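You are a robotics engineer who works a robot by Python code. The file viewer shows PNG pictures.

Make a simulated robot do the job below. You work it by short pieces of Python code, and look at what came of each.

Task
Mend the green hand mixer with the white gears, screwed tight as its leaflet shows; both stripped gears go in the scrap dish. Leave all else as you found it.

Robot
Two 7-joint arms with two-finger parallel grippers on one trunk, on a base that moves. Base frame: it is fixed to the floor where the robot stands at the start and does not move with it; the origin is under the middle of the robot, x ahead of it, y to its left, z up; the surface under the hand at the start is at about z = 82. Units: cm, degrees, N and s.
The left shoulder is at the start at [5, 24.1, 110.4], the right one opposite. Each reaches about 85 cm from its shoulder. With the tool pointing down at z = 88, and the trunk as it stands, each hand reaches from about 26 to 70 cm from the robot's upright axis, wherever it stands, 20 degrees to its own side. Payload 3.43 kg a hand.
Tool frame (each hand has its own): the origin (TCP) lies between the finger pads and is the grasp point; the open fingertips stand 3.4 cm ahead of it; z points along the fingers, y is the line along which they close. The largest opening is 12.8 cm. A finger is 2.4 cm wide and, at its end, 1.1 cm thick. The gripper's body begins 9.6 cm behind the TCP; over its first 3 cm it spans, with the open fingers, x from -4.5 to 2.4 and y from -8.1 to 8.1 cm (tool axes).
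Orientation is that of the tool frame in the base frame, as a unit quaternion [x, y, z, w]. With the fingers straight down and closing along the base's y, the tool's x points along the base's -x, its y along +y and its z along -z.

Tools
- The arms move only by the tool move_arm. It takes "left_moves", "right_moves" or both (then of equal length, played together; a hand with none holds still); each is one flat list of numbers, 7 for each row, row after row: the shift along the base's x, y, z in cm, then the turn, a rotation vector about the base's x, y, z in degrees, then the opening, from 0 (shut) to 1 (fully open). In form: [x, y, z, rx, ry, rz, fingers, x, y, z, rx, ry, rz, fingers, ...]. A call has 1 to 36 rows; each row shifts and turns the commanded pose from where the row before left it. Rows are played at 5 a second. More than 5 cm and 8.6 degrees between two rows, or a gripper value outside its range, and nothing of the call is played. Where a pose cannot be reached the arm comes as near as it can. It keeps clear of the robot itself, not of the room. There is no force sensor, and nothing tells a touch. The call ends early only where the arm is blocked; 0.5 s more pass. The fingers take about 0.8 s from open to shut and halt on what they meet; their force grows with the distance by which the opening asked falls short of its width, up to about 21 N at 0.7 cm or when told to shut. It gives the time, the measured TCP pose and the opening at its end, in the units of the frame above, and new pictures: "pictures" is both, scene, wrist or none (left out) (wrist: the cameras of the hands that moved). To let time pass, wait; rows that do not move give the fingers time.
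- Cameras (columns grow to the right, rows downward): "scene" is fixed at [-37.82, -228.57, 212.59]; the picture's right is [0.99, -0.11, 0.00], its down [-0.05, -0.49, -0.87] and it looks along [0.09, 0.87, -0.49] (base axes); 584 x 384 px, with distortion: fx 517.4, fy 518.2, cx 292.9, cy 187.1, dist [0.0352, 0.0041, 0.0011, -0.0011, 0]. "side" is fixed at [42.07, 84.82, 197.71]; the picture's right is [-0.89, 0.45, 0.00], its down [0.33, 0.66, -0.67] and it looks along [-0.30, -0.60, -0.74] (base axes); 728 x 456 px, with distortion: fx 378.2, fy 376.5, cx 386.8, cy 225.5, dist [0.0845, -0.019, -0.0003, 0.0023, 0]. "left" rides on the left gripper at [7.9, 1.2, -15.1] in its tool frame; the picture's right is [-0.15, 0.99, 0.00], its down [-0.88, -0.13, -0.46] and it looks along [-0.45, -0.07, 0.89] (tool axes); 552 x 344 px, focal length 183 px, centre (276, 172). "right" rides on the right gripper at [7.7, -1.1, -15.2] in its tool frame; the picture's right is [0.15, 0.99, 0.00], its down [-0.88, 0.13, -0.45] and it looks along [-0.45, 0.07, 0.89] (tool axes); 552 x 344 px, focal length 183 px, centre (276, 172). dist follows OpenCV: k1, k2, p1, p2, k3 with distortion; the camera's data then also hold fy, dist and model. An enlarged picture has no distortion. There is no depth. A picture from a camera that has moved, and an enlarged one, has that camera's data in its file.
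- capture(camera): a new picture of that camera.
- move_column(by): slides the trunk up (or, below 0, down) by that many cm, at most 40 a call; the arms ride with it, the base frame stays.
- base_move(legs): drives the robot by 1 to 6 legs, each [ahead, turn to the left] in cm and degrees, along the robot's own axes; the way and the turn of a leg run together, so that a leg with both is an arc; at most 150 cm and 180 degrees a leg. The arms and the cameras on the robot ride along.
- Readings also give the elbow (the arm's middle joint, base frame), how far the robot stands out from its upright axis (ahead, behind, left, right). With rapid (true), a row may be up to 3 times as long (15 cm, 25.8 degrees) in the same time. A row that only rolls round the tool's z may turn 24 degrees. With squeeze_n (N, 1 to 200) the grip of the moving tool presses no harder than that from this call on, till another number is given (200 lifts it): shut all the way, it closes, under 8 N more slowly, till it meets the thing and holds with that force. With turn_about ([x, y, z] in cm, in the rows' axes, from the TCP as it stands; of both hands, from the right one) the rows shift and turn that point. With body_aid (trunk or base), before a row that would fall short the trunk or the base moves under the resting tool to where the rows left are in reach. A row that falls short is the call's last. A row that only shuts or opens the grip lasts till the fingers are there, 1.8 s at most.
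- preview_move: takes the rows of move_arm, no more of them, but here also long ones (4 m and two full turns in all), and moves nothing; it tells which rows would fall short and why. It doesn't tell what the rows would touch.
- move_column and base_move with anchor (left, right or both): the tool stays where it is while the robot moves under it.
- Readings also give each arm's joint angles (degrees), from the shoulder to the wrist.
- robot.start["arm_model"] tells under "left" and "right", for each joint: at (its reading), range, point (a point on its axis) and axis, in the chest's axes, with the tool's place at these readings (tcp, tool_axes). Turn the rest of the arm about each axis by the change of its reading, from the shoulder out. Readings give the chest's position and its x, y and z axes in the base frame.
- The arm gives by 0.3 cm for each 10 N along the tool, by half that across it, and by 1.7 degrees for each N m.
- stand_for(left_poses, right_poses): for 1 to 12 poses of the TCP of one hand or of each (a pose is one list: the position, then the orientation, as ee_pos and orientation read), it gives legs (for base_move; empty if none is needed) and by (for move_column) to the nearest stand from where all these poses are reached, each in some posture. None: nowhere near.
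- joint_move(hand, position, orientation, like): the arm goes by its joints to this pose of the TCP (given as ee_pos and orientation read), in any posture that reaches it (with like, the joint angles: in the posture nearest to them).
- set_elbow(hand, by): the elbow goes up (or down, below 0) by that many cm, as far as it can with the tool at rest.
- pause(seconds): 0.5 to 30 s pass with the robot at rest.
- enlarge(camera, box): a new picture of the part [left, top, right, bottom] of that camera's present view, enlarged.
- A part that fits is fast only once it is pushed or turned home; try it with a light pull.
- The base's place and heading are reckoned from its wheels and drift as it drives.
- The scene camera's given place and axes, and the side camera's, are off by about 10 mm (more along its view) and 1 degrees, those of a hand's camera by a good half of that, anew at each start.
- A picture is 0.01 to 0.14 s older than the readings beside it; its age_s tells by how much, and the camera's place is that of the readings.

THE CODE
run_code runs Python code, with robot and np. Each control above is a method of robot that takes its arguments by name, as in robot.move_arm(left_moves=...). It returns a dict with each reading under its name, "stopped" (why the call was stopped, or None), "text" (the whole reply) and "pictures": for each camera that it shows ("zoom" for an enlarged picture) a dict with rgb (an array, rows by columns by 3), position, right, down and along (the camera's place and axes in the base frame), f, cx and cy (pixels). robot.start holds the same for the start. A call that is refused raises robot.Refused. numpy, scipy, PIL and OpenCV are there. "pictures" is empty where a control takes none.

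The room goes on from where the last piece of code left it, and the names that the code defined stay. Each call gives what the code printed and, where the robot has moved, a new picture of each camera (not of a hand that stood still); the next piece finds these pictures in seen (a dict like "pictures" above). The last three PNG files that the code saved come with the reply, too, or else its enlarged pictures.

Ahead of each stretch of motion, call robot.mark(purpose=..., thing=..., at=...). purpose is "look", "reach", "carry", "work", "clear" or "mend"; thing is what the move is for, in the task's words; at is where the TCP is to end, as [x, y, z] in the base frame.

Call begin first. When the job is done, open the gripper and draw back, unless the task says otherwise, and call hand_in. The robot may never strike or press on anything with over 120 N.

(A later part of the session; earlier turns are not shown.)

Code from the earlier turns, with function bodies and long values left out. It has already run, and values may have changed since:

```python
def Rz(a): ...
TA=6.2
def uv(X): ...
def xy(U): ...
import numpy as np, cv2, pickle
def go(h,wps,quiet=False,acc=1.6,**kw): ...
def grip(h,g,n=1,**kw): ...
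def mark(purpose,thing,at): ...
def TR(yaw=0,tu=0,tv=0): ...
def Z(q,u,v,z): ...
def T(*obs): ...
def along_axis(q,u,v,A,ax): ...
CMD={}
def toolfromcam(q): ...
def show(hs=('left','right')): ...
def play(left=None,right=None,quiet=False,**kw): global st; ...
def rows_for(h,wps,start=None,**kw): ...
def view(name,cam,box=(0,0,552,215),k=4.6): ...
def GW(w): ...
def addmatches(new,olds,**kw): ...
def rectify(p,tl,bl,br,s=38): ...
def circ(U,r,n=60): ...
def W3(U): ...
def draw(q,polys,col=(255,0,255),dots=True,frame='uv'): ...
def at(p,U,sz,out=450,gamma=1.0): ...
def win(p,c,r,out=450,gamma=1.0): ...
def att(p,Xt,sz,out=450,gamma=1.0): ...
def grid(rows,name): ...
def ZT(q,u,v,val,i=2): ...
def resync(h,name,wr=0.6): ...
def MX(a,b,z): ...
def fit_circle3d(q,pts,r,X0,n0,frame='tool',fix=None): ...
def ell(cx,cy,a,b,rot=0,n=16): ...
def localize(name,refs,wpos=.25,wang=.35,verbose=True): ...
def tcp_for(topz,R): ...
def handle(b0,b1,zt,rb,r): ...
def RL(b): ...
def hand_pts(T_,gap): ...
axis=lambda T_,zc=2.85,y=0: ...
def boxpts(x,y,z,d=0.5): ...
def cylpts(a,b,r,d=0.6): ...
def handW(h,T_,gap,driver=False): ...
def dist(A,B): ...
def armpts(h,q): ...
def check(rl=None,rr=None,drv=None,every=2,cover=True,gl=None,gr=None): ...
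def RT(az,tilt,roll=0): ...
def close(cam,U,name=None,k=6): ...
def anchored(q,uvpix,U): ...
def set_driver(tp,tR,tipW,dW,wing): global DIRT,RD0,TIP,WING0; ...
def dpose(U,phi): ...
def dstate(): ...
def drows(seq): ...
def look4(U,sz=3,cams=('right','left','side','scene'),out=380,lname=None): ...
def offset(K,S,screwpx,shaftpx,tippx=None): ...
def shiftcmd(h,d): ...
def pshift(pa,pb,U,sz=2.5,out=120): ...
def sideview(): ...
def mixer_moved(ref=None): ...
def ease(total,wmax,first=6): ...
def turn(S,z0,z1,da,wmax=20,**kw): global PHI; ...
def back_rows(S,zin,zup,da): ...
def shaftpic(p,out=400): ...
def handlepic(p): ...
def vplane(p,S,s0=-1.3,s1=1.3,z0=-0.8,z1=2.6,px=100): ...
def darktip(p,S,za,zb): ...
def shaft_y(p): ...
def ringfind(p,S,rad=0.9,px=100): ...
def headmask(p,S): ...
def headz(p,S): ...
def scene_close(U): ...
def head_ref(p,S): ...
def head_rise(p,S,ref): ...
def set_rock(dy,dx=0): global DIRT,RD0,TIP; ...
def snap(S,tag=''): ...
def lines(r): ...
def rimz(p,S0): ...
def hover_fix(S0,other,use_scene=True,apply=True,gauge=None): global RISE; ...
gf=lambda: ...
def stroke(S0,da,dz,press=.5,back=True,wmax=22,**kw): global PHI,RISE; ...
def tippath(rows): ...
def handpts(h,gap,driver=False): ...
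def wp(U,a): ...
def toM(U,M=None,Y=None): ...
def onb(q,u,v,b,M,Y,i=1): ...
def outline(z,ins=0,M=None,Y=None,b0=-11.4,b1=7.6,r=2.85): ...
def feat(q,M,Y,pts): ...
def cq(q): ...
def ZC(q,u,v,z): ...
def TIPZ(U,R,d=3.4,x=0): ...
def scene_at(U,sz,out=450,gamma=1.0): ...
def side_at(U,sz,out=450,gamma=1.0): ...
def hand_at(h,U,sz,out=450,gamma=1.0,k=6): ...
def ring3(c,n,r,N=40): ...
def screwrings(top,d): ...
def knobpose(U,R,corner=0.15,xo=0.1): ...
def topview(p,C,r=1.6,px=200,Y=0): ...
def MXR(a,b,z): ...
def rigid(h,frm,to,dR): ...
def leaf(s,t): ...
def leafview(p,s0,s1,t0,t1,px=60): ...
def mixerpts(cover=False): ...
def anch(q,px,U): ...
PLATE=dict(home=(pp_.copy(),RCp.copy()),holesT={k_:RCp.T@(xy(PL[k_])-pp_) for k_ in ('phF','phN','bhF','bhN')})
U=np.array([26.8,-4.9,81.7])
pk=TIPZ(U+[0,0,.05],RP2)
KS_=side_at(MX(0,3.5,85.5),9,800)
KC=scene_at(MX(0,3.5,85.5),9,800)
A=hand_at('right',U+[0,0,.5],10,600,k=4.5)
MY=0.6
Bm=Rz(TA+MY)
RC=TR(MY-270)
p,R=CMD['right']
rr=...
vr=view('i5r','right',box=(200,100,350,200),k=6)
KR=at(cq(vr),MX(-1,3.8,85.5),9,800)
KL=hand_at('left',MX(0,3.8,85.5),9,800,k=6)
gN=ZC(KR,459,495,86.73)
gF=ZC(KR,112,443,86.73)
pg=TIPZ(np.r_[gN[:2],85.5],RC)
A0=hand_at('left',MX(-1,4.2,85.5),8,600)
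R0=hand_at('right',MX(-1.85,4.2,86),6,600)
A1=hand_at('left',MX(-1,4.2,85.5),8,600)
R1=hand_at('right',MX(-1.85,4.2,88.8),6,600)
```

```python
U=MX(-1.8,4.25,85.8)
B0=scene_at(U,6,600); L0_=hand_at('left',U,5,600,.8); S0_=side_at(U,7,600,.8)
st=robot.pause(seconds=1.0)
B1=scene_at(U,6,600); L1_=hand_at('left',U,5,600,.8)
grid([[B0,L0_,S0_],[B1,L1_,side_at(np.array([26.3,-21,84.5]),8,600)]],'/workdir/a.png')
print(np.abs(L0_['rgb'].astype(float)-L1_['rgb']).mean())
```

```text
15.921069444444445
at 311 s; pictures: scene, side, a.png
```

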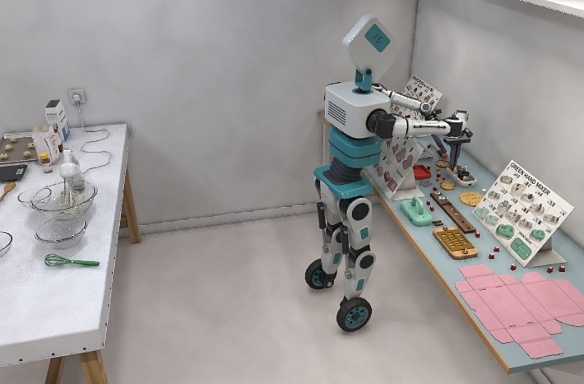

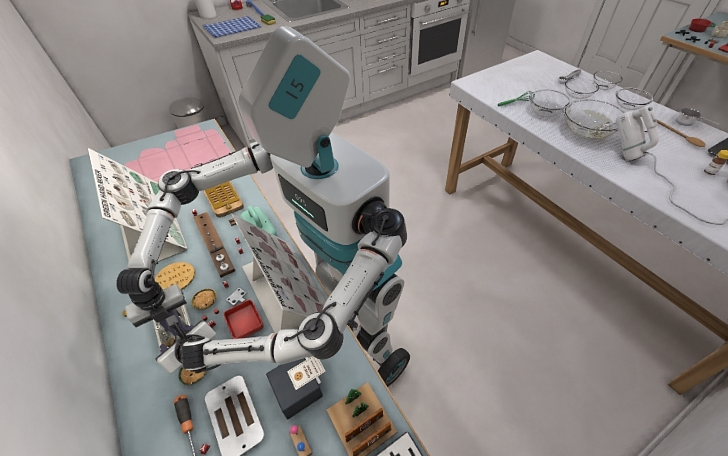

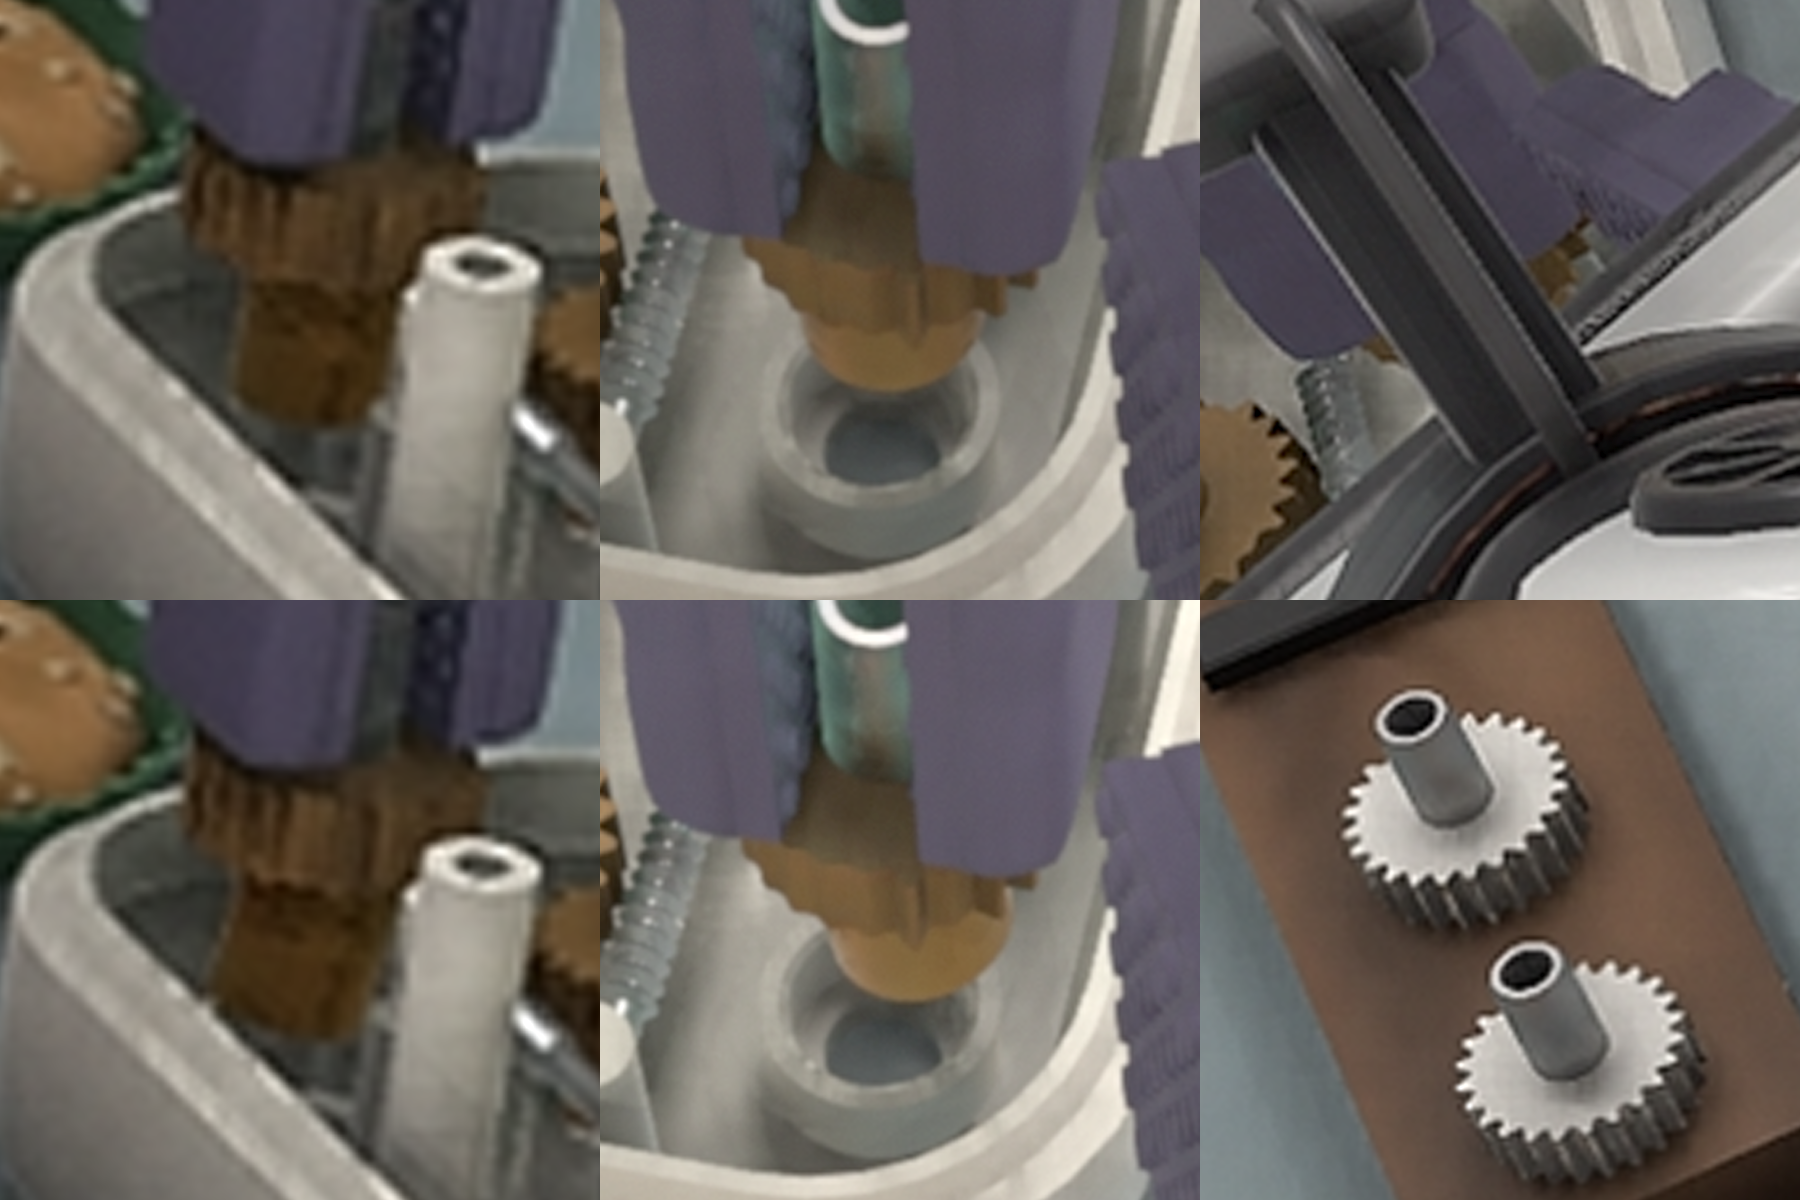

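```python
U=MX(-1.8,4.25,84.0)
KLb=hand_at('left',U,5,800,.8); KRb=hand_at('right',U,5,800,.8); KCb=scene_at(U+[0,0,1],6,800,.8)
grid([[KLb,KRb]],'/workdir/a.png'); grid([[KCb,scene_at(MX(1.9,4.25,84.5),6,800,.6)]],'/workdir/b.png')
print(uv(KLb['position'])-U,uv(KRb['position'])-U)
```

```text
[-4.16 14.52 27.49] [ 1.55 -7.78 23.75]
at 311 s; pictures: a.png, b.png
```

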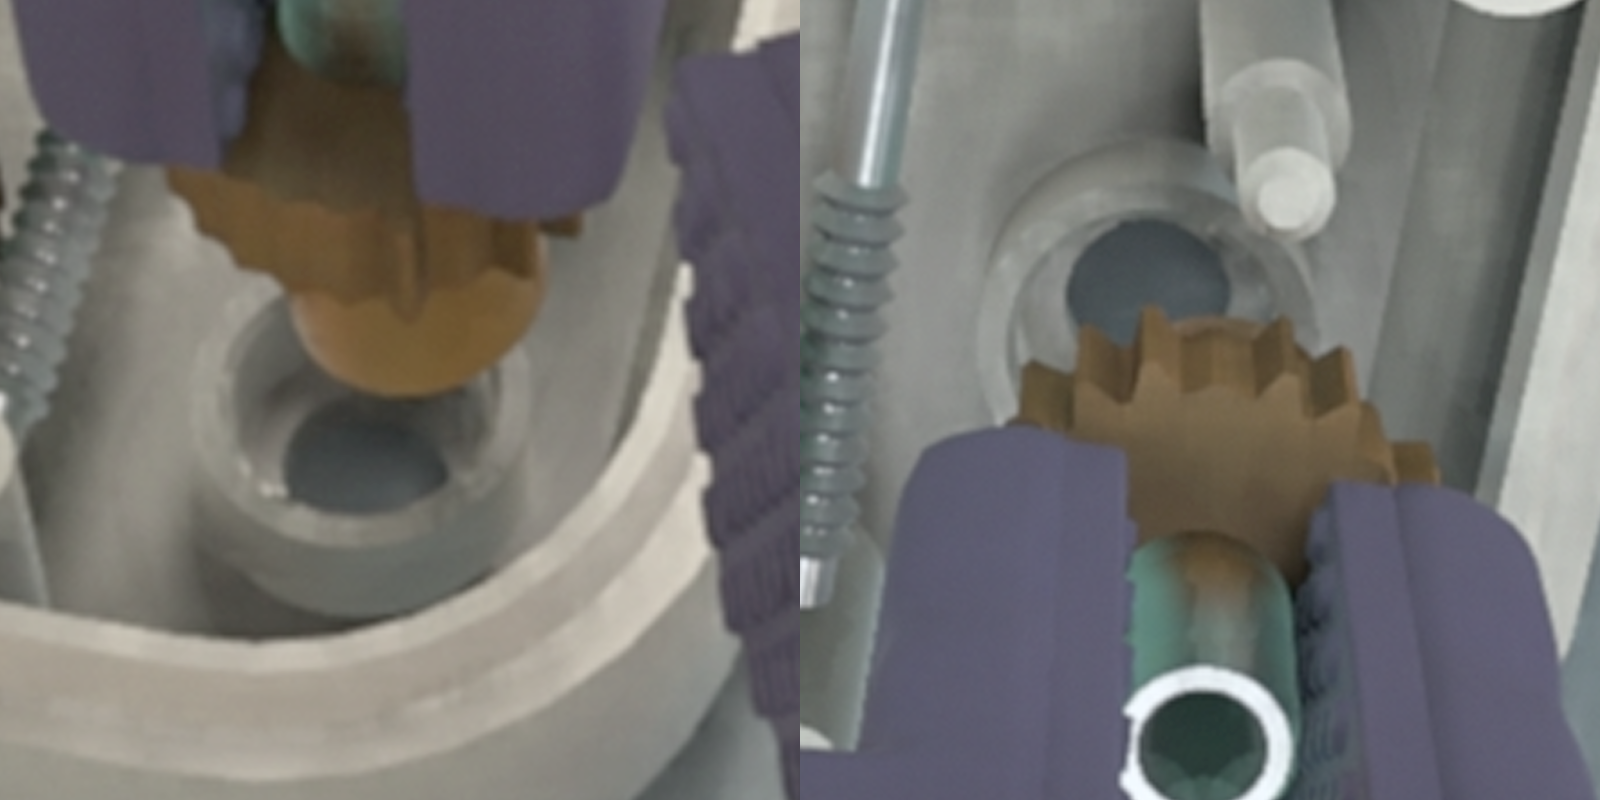

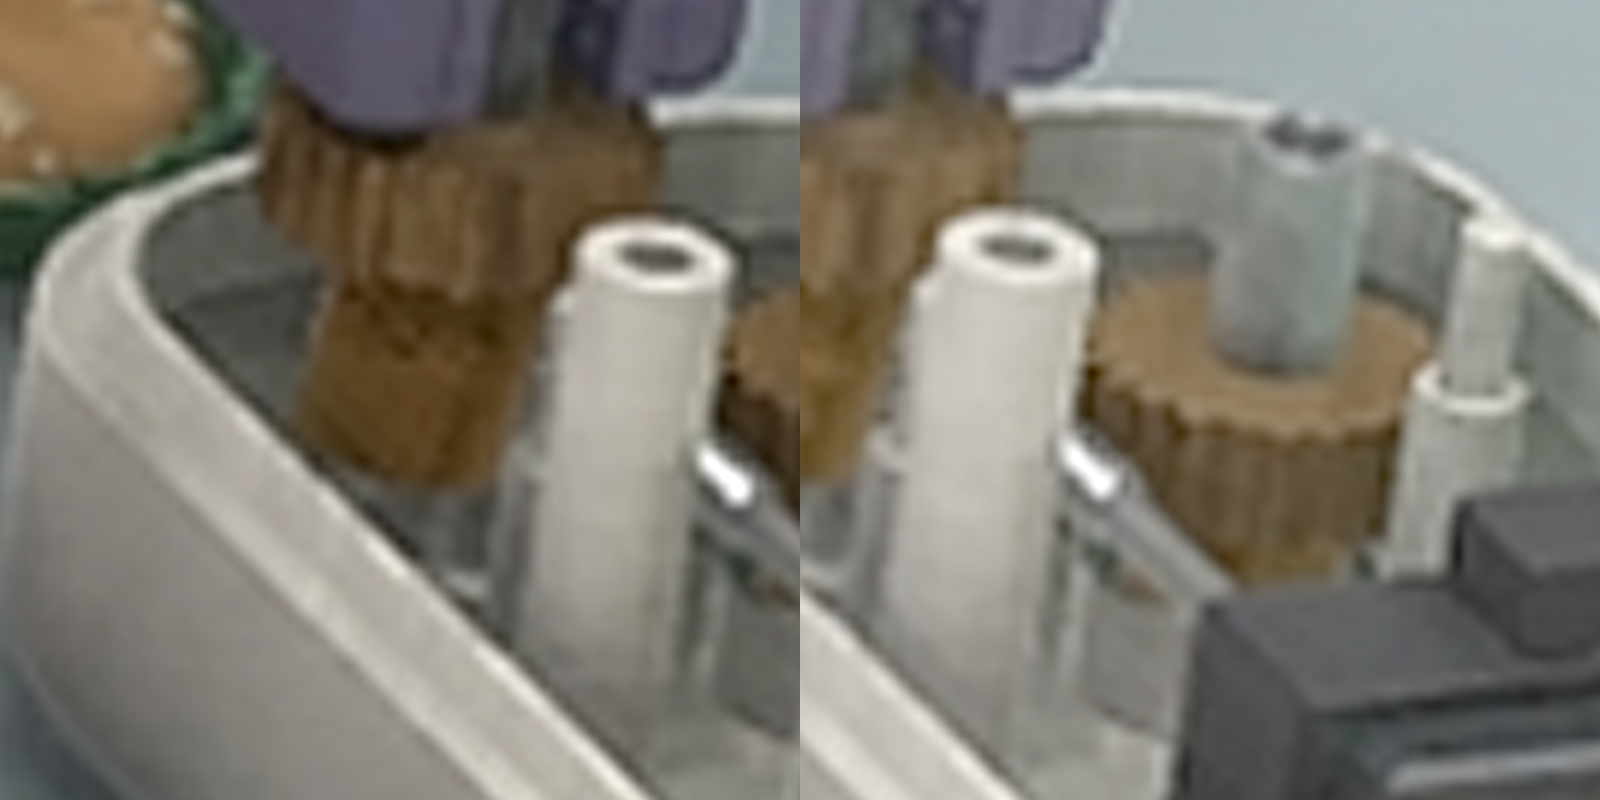

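```python
pinN=ZC(KRb,486,198,87.1); print(toM(pinN))
KLa=anch(hand_at('left',U,5,800,.8),(366,468),ZC(KRb,349,290,81.95))
print('floor',toM(ZC(KRb,349,290,81.95)))
seat,e_=T((KLa,361,400),(KRb,350,337)); print('seat',toM(seat),e_)
bb,e_=T((KLa,418,286),(KRb,412,437)); print('bush',toM(bb),e_)
for z_ in (84.4,84.6,84.8): print(z_,toM(Z(KCb,395,440,z_)),toM(Z(KCb,657,257,88.47)))
print('axis',toM(uv(CMD['right'][0])),toM(ZC(KRb,404,747,89.53)))
grid([[draw(KLa,[circ(seat,.88,40),circ(bb,.77,40)]),draw(KRb,[circ(seat,.88,40),circ(bb,.77,40)])]],'/workdir/a.png')
```

```text
[-1.89  2.06 87.1 ]
floor [-1.47  4.22 81.95]
seat [-1.48  4.23 82.92] [0.002, 0.002]
bush [-1.9   4.28 84.57] [0.025, 0.025]
84.4 [-1.5  4.7 84.4] [-2.62 -0.11 88.47]
84.6 [-1.72  4.36 84.6 ] [-2.62 -0.11 88.47]
84.8 [-1.94  4.01 84.8 ] [-2.62 -0.11 88.47]
axis [-1.75  4.35 91.7 ] [-1.75  4.22 89.53]
at 311 s; pictures: a.png
```

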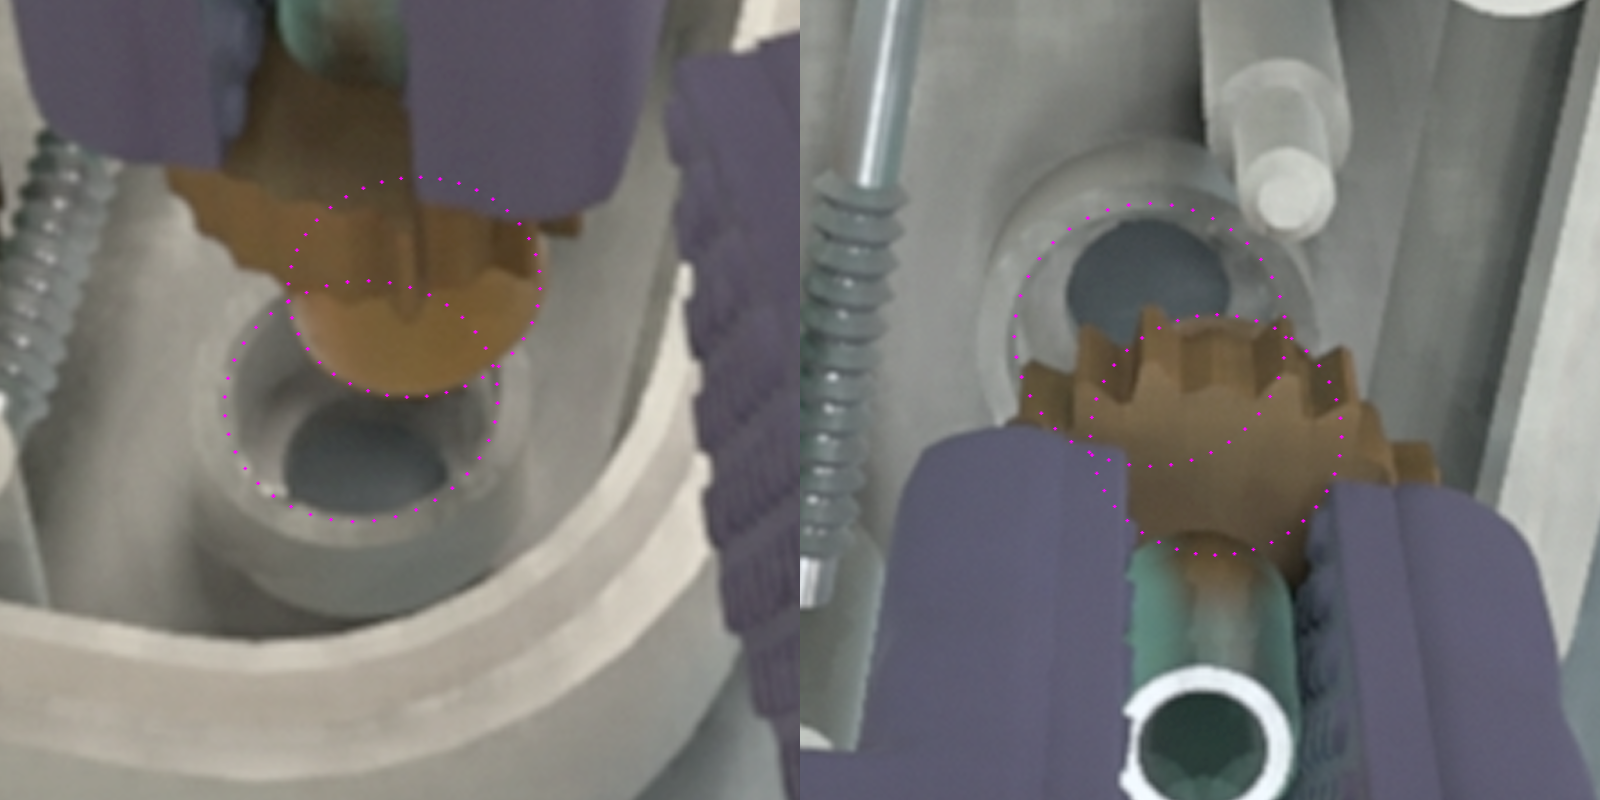

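```python
p,R=CMD['right']
mark('mend','bushing, back into its seat',p-[0,0,2.8])
d=Bm@[0.17,-0.03,0]
play(right=[np.r_[d*.6+[0,0,-.6],0,0,0,0],np.r_[d*.4+[0,0,-.7],0,0,0,0]])
KLb=hand_at('left',U,5,700,.8); KRb=hand_at('right',U,5,700,.8); KCb=scene_at(U+[0,0,1],6,700,.8)
grid([[KLb,KRb],[KCb]],'/workdir/a.png')
```

```text
right cmd [44.73  1.62 90.4 ] read-cmd [-0.01 -0.05  0.06] [0.01 0.16 0.17] gap 0.9 q [84, 21, -98, 64, -90, 78, 145] elb [ 27. -22. 120.]
t 311.5 chest [-14.27   3.76 123.26]
at 311 s; pictures: scene, right, side, a.png
```

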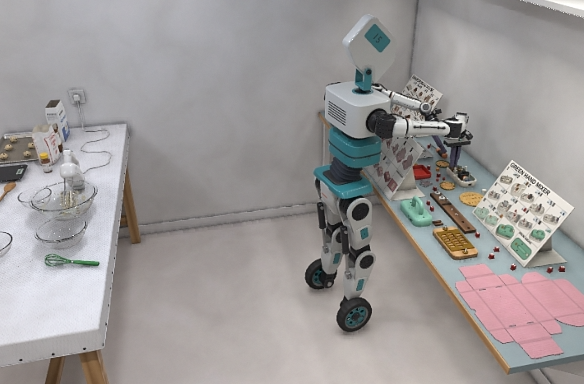

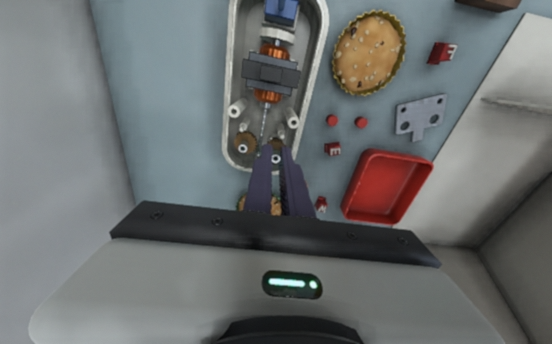

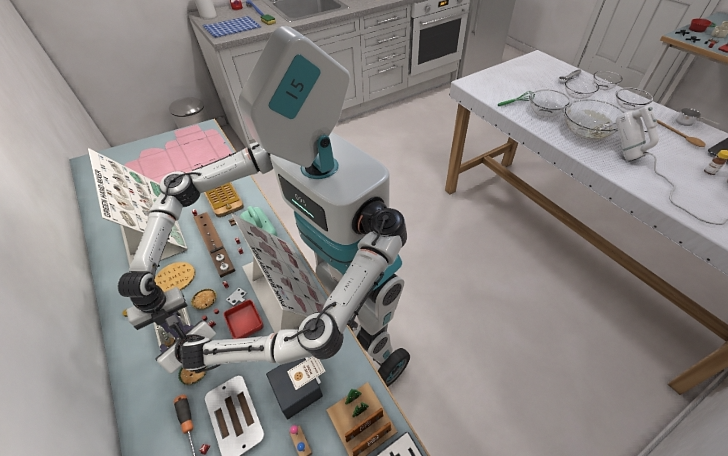

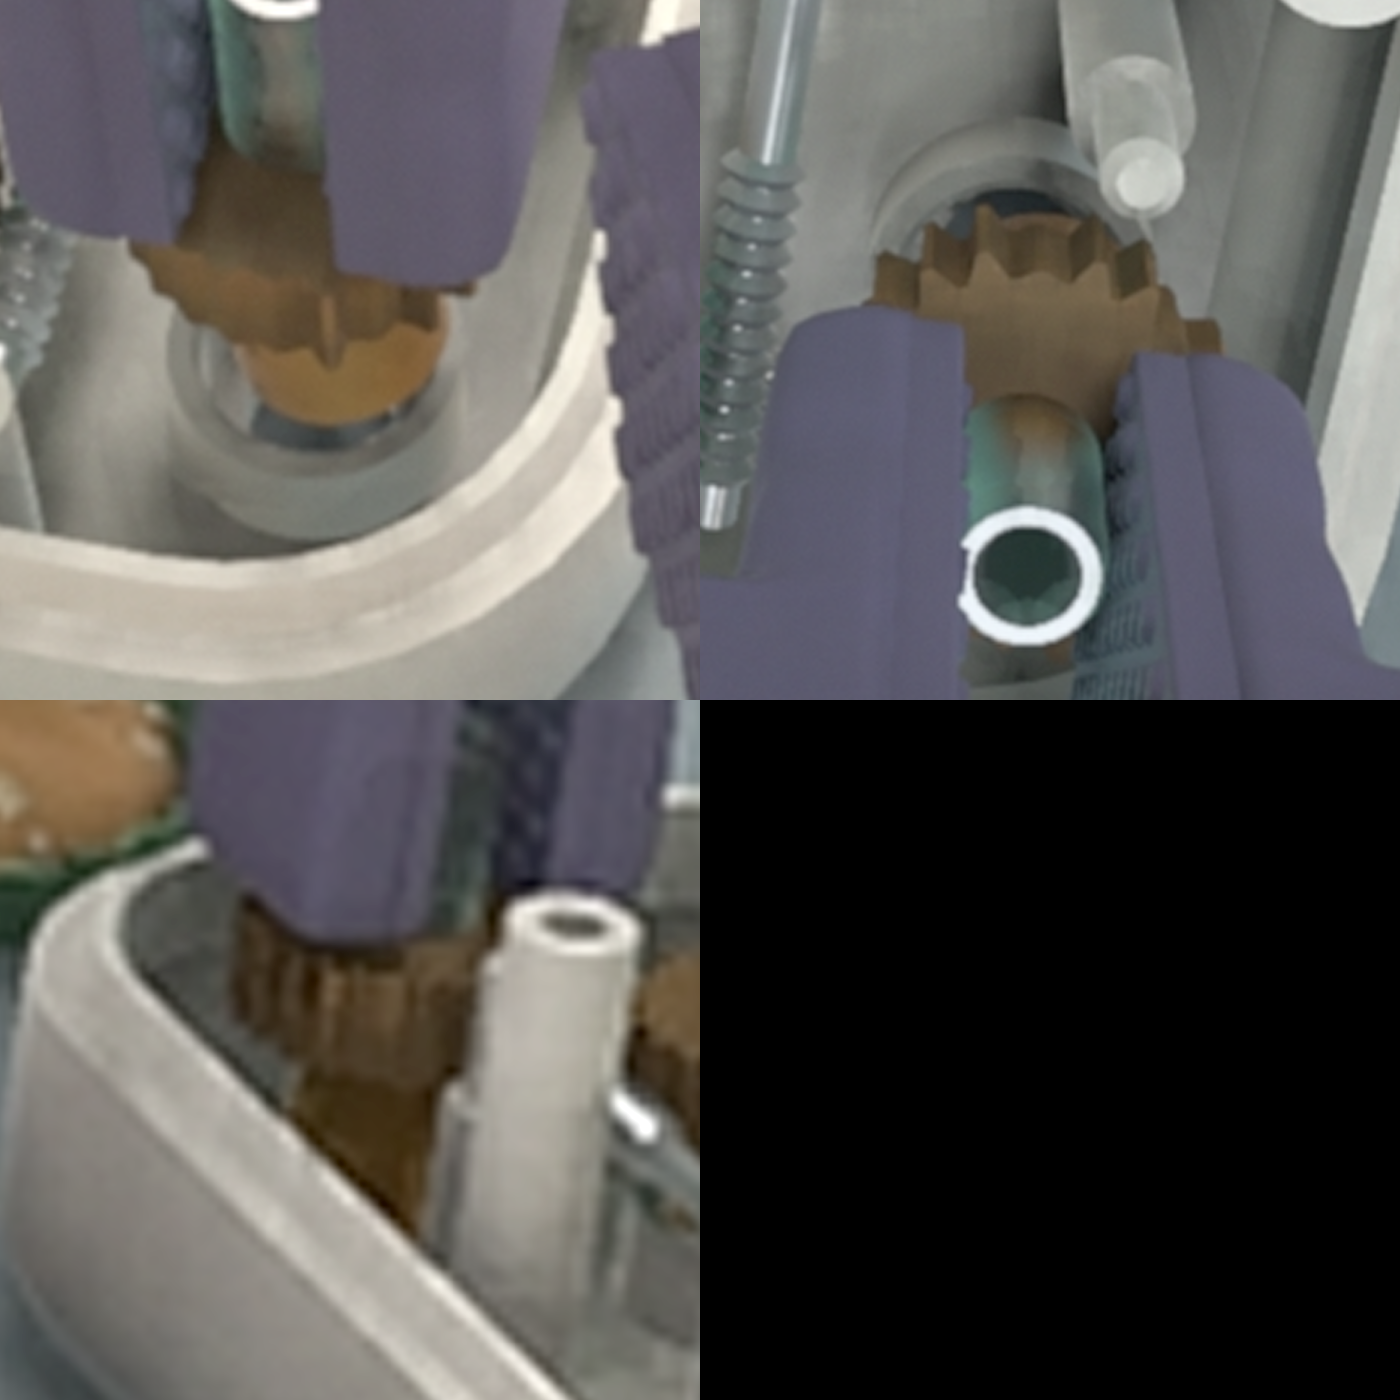

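```python
pinN=ZC(KRb,441,180,87.1); print('pin',toM(pinN))
seat=pinN+(np.array([-1.48,4.23,82.92])-np.array([-1.89,2.06,87.1]))@Rz(MY).T
KLa=anch(KLb,(316,350),seat)
bb,e_=T((KLa,341,329),(KRb,337,317)); print('seat',toM(seat),'bush',toM(bb),e_,'axis',toM(ZC(KRb,329,575,88.23)))
A=at(KL,MX(0,6.3,85.87),3,300); B=hand_at('left',MX(0,6.3,85.87),3,300)
grid([[draw(KLa,[circ(seat,.88,40),circ(bb,.77,40)]),draw(KRb,[circ(seat,.88,40),circ(bb,.77,40)])],[A,B]],'/workdir/a.png')
```

```text
pin [-1.95  2.03 87.1 ]
seat [-1.54  4.2  82.92] bush [-1.73  4.23 83.36] [0.019, 0.019] axis [-1.59  4.2  88.23]
at 311 s; pictures: a.png
```

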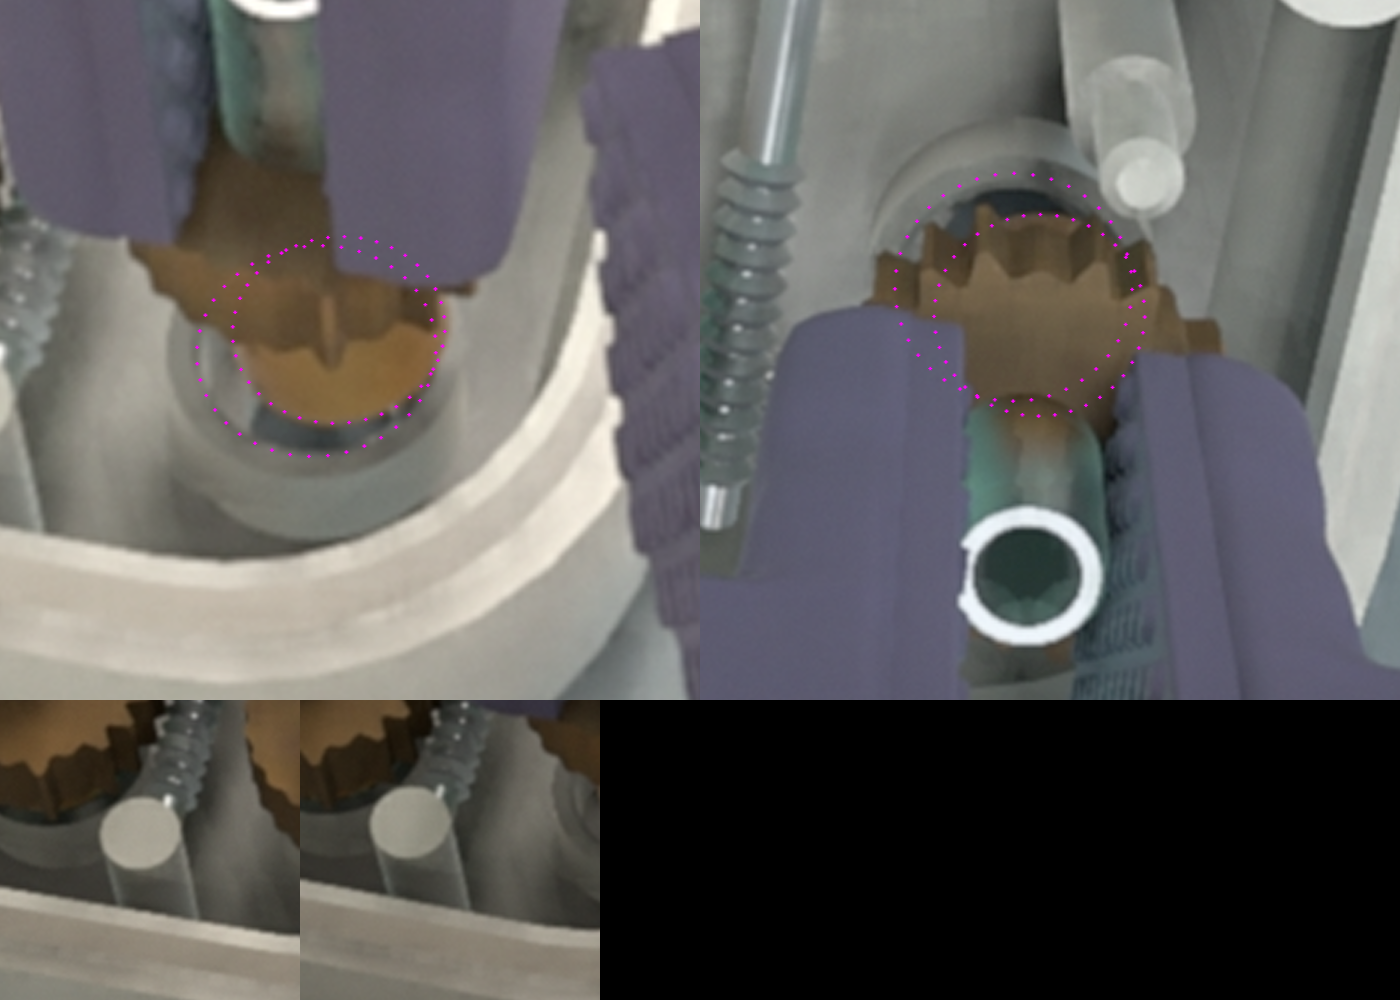

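```python
rows=[np.r_[Bm@[0.13,-0.02,-0.15],0,0,0,0],np.r_[0,0,-.3,0,0,0,0],np.r_[0,0,-.3,0,0,0,0],np.r_[Bm@[-0.08,0,-0.25],0,0,0,0],np.r_[0,0,-.27,0,0,0,0]]
play(right=rows)
KLb=hand_at('left',U,5,700,.8); KRb=hand_at('right',U,5,700,.8); KCb=scene_at(U+[0,0,1],6,700,.8)
grid([[KLb,KRb],[KCb]],'/workdir/a.png')
```

```text
right cmd [44.78  1.6  89.13] read-cmd [ 0.06 -0.1   0.04] [0.08 0.08 0.01] gap 0.9 q [83, 21, -99, 63, -91, 77, 144] elb [ 27. -21. 120.]
t 312.7 chest [-14.26   3.76 123.26]
at 313 s; pictures: scene, right, side, a.png
```

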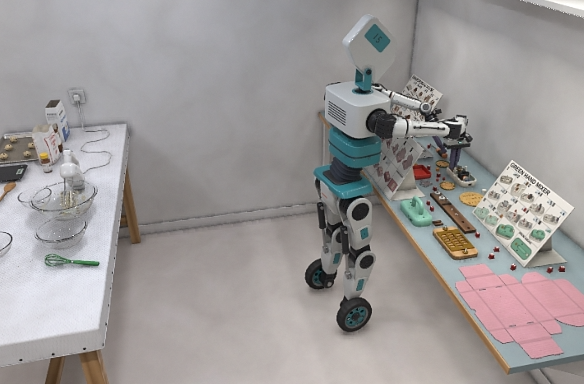

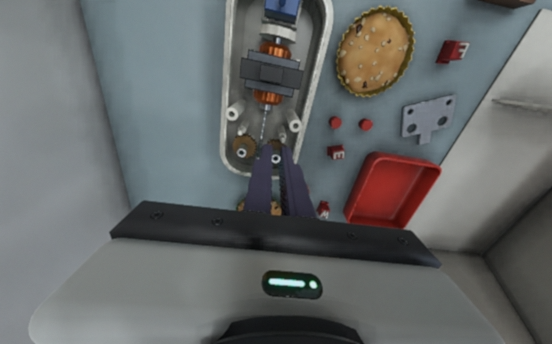

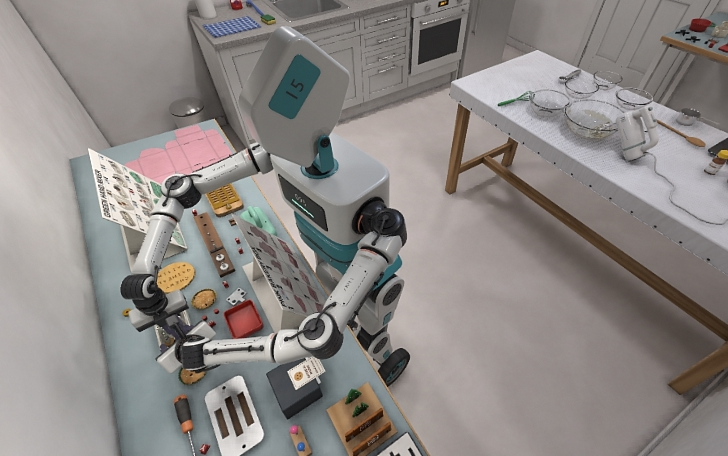

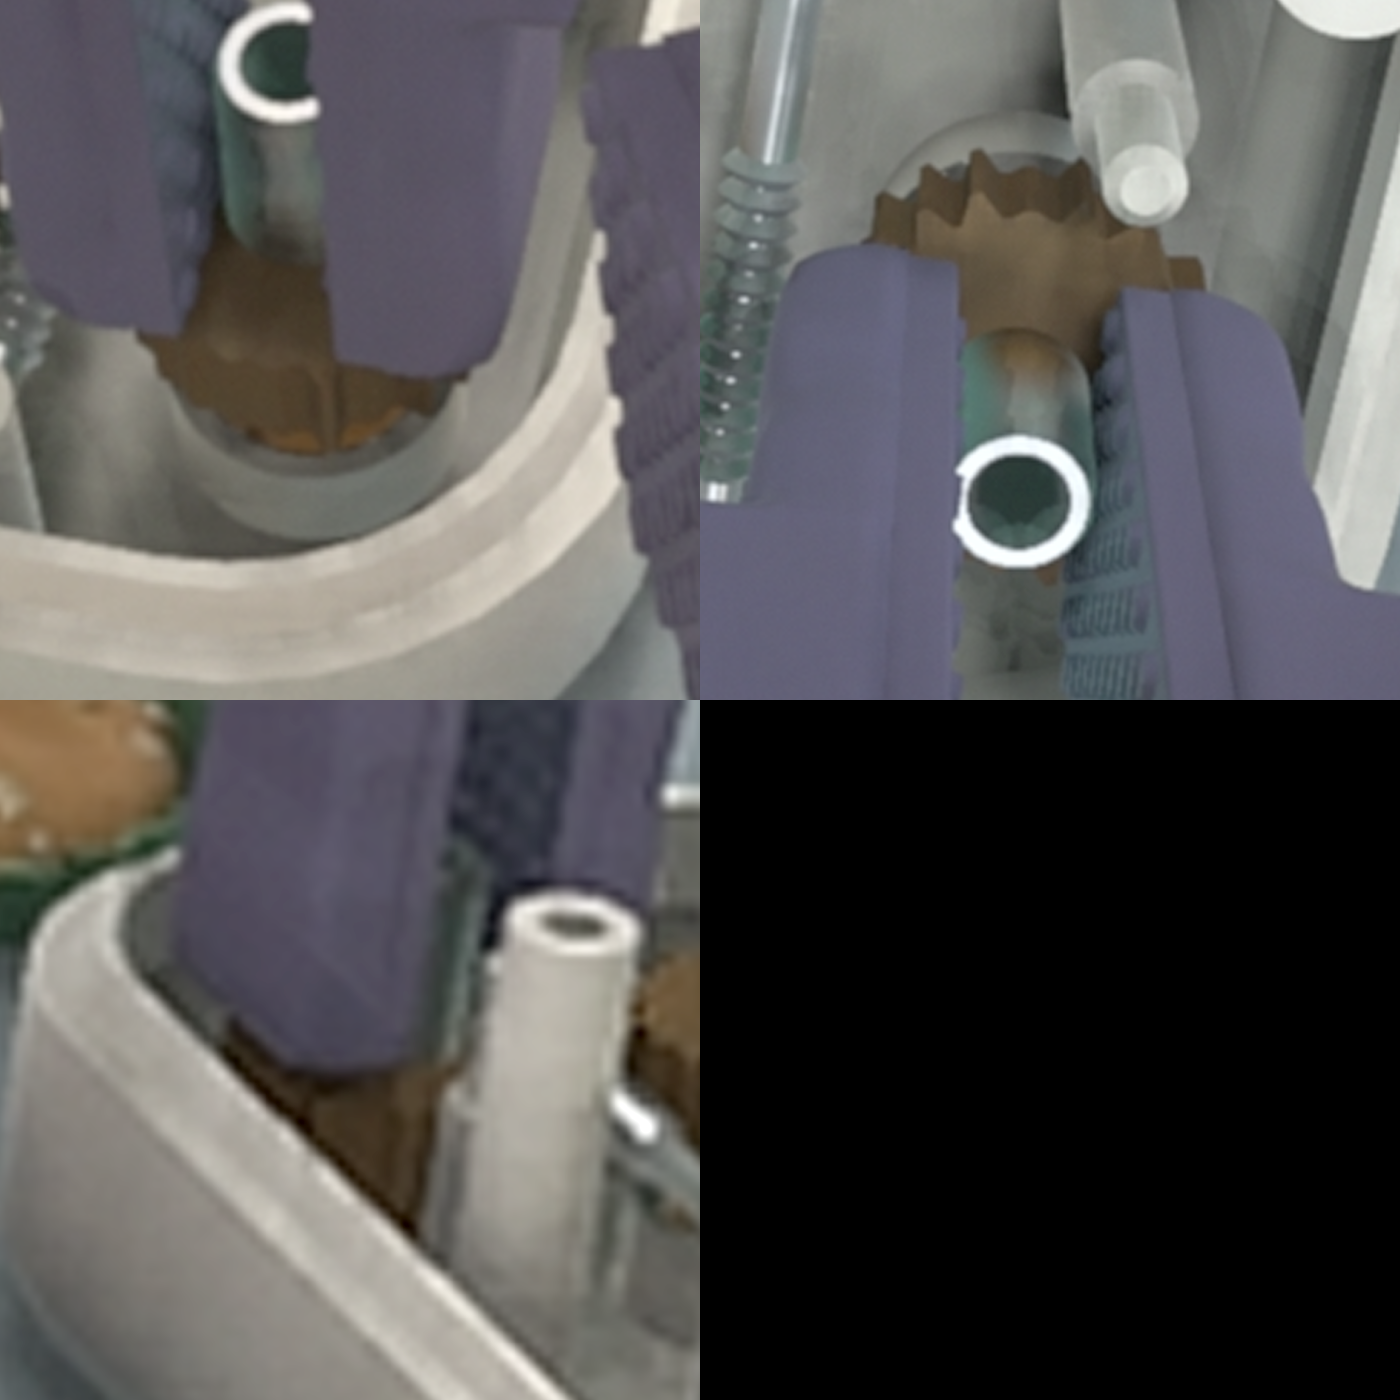

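```python
pinN=ZC(KRb,446,189,87.1); off=(np.array([-1.48,4.23,82.92])-np.array([-1.89,2.06,87.1]))
seat=pinN+off@Rz(MY).T; ax_=ZC(KRb,321,502,86.96); print(toM(pinN),toM(seat),toM(ax_))
d=Rz(TA)@np.r_[(seat-ax_)[:2],0]
play(right=[np.r_[d+[0,0,-.2],0,0,0,0],[0,0,-.15,0,0,0,0]])
K1=hand_at('left',U,5,600,.8); K2=hand_at('right',U,5,600,.8)
mark('work','near stripped gear, drawn out of its bushing',CMD['right'][0]+[0,0,3])
play(right=[np.r_[Bm@[0.04,0,.2],0,0,0,0]]+[[0,0,.25,0,0,0,0]]*4)
KLb=hand_at('left',U,5,600,.8); KRb=hand_at('right',U,5,600,.8)
grid([[K1,K2],[KLb,KRb]],'/workdir/a.png')
```

```text
[-1.96  2.01 87.1 ] [-1.55  4.18 82.92] [-1.54  4.18 86.96]
right cmd [44.77  1.6  88.78] read-cmd [ 0.06 -0.11 -0.03] [0.08 0.08 0.17] gap 0.9 q [83, 20, -99, 63, -91, 77, 144] elb [ 27. -21. 119.]
t 313.2 chest [-14.31   3.77 123.27] 
right cmd [44.81  1.6  89.98] read-cmd [ 0.09 -0.06 -0.09] [0.01 0.16 0.01] gap 0.9 q [84, 21, -98, 64, -90, 78, 145] elb [ 27. -22. 120.]
t 314.5 chest [-14.27   3.76 123.26]
at 315 s; pictures: scene, right, side, a.png
```

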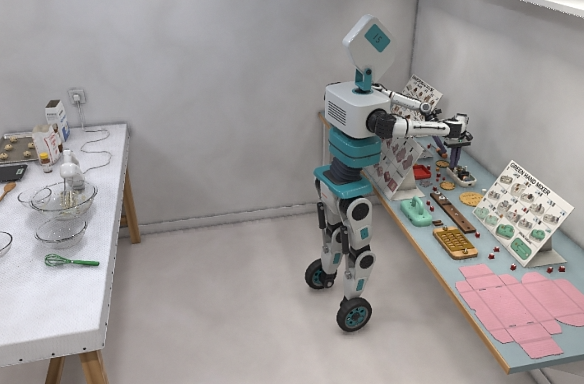

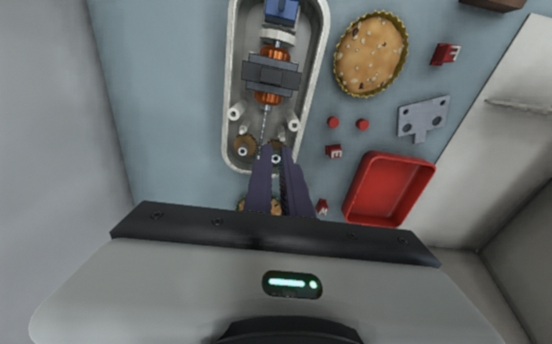

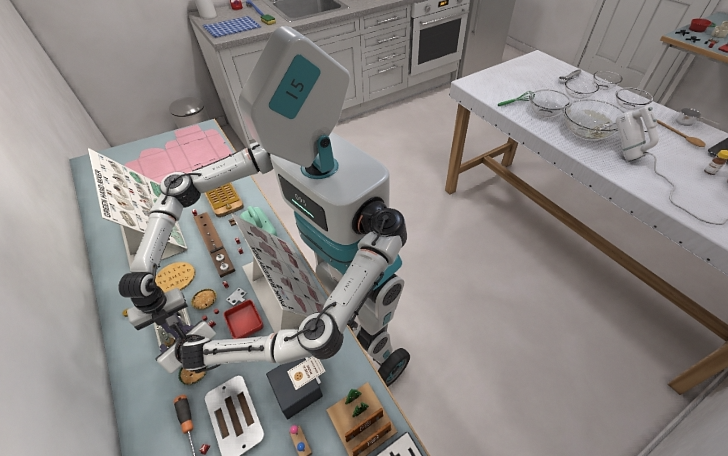

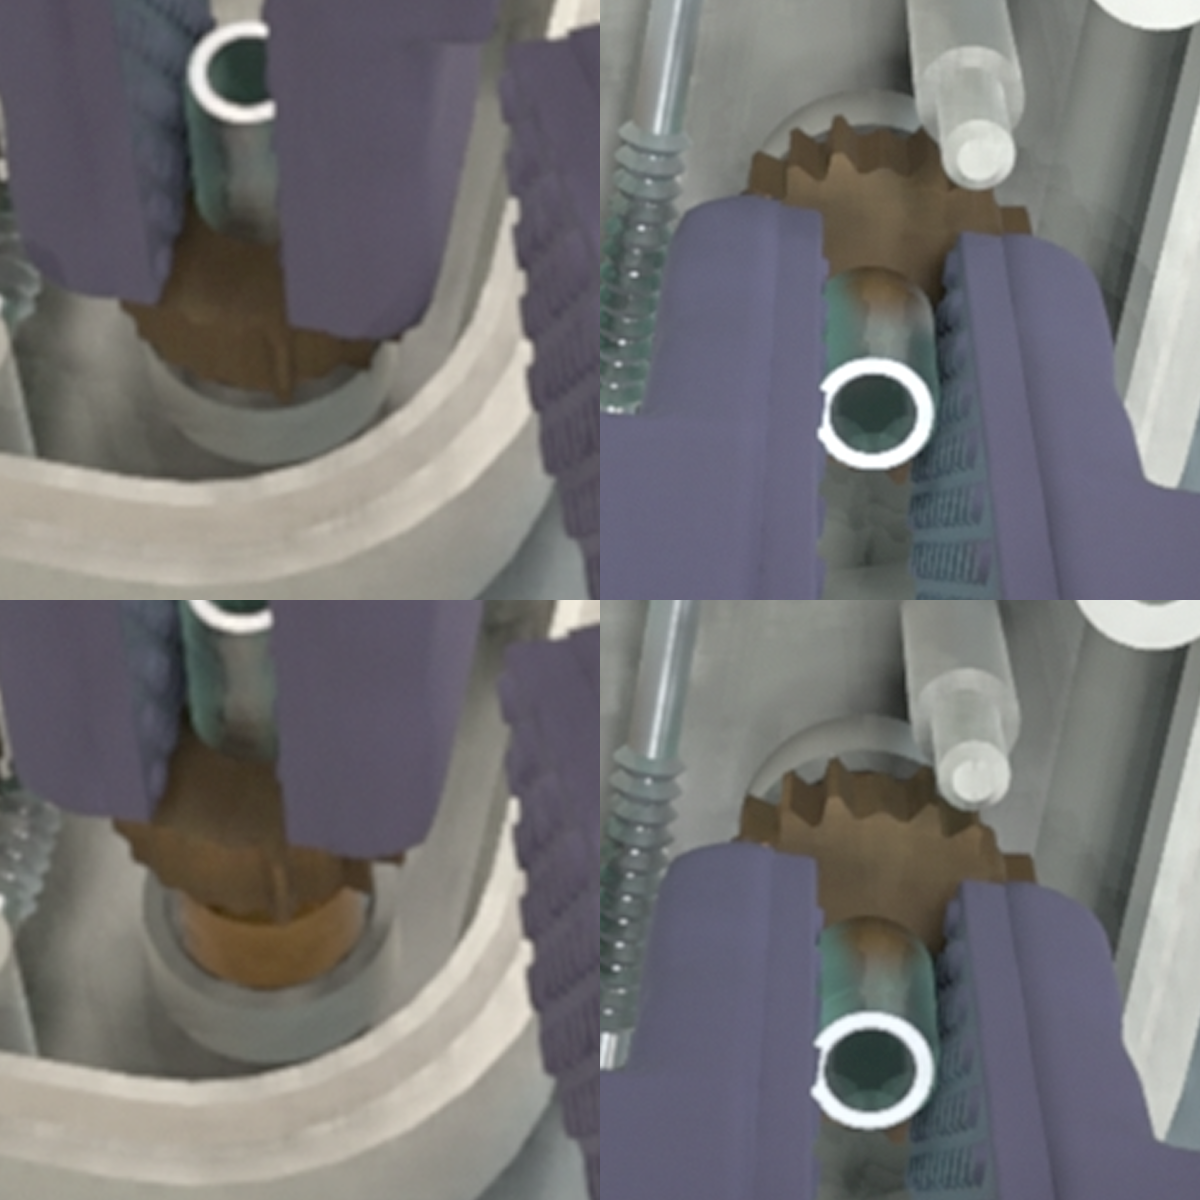

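```python
play(right=[[0,0,.25,0,0,0,0]]*3+[[0,0,.4,0,0,0,0],[0,0,.6,0,0,0,0]])
K3=hand_at('left',U,5,600,.8); K4=hand_at('right',U,5,600,.8)
grid([[K3,K4],[KLb,scene_at(U+[0,0,1.5],6,600,.8)]],'/workdir/a.png')
```

```text
right cmd [44.81  1.6  91.73] read-cmd [-0.01 -0.13 -0.09] [0.01 0.16 0.01] gap 0.9 q [85, 21, -98, 64, -90, 80, 145] elb [ 26. -22. 121.]
t 315.9 chest [-14.28   3.76 123.26]
at 316 s; pictures: scene, right, side, a.png
```

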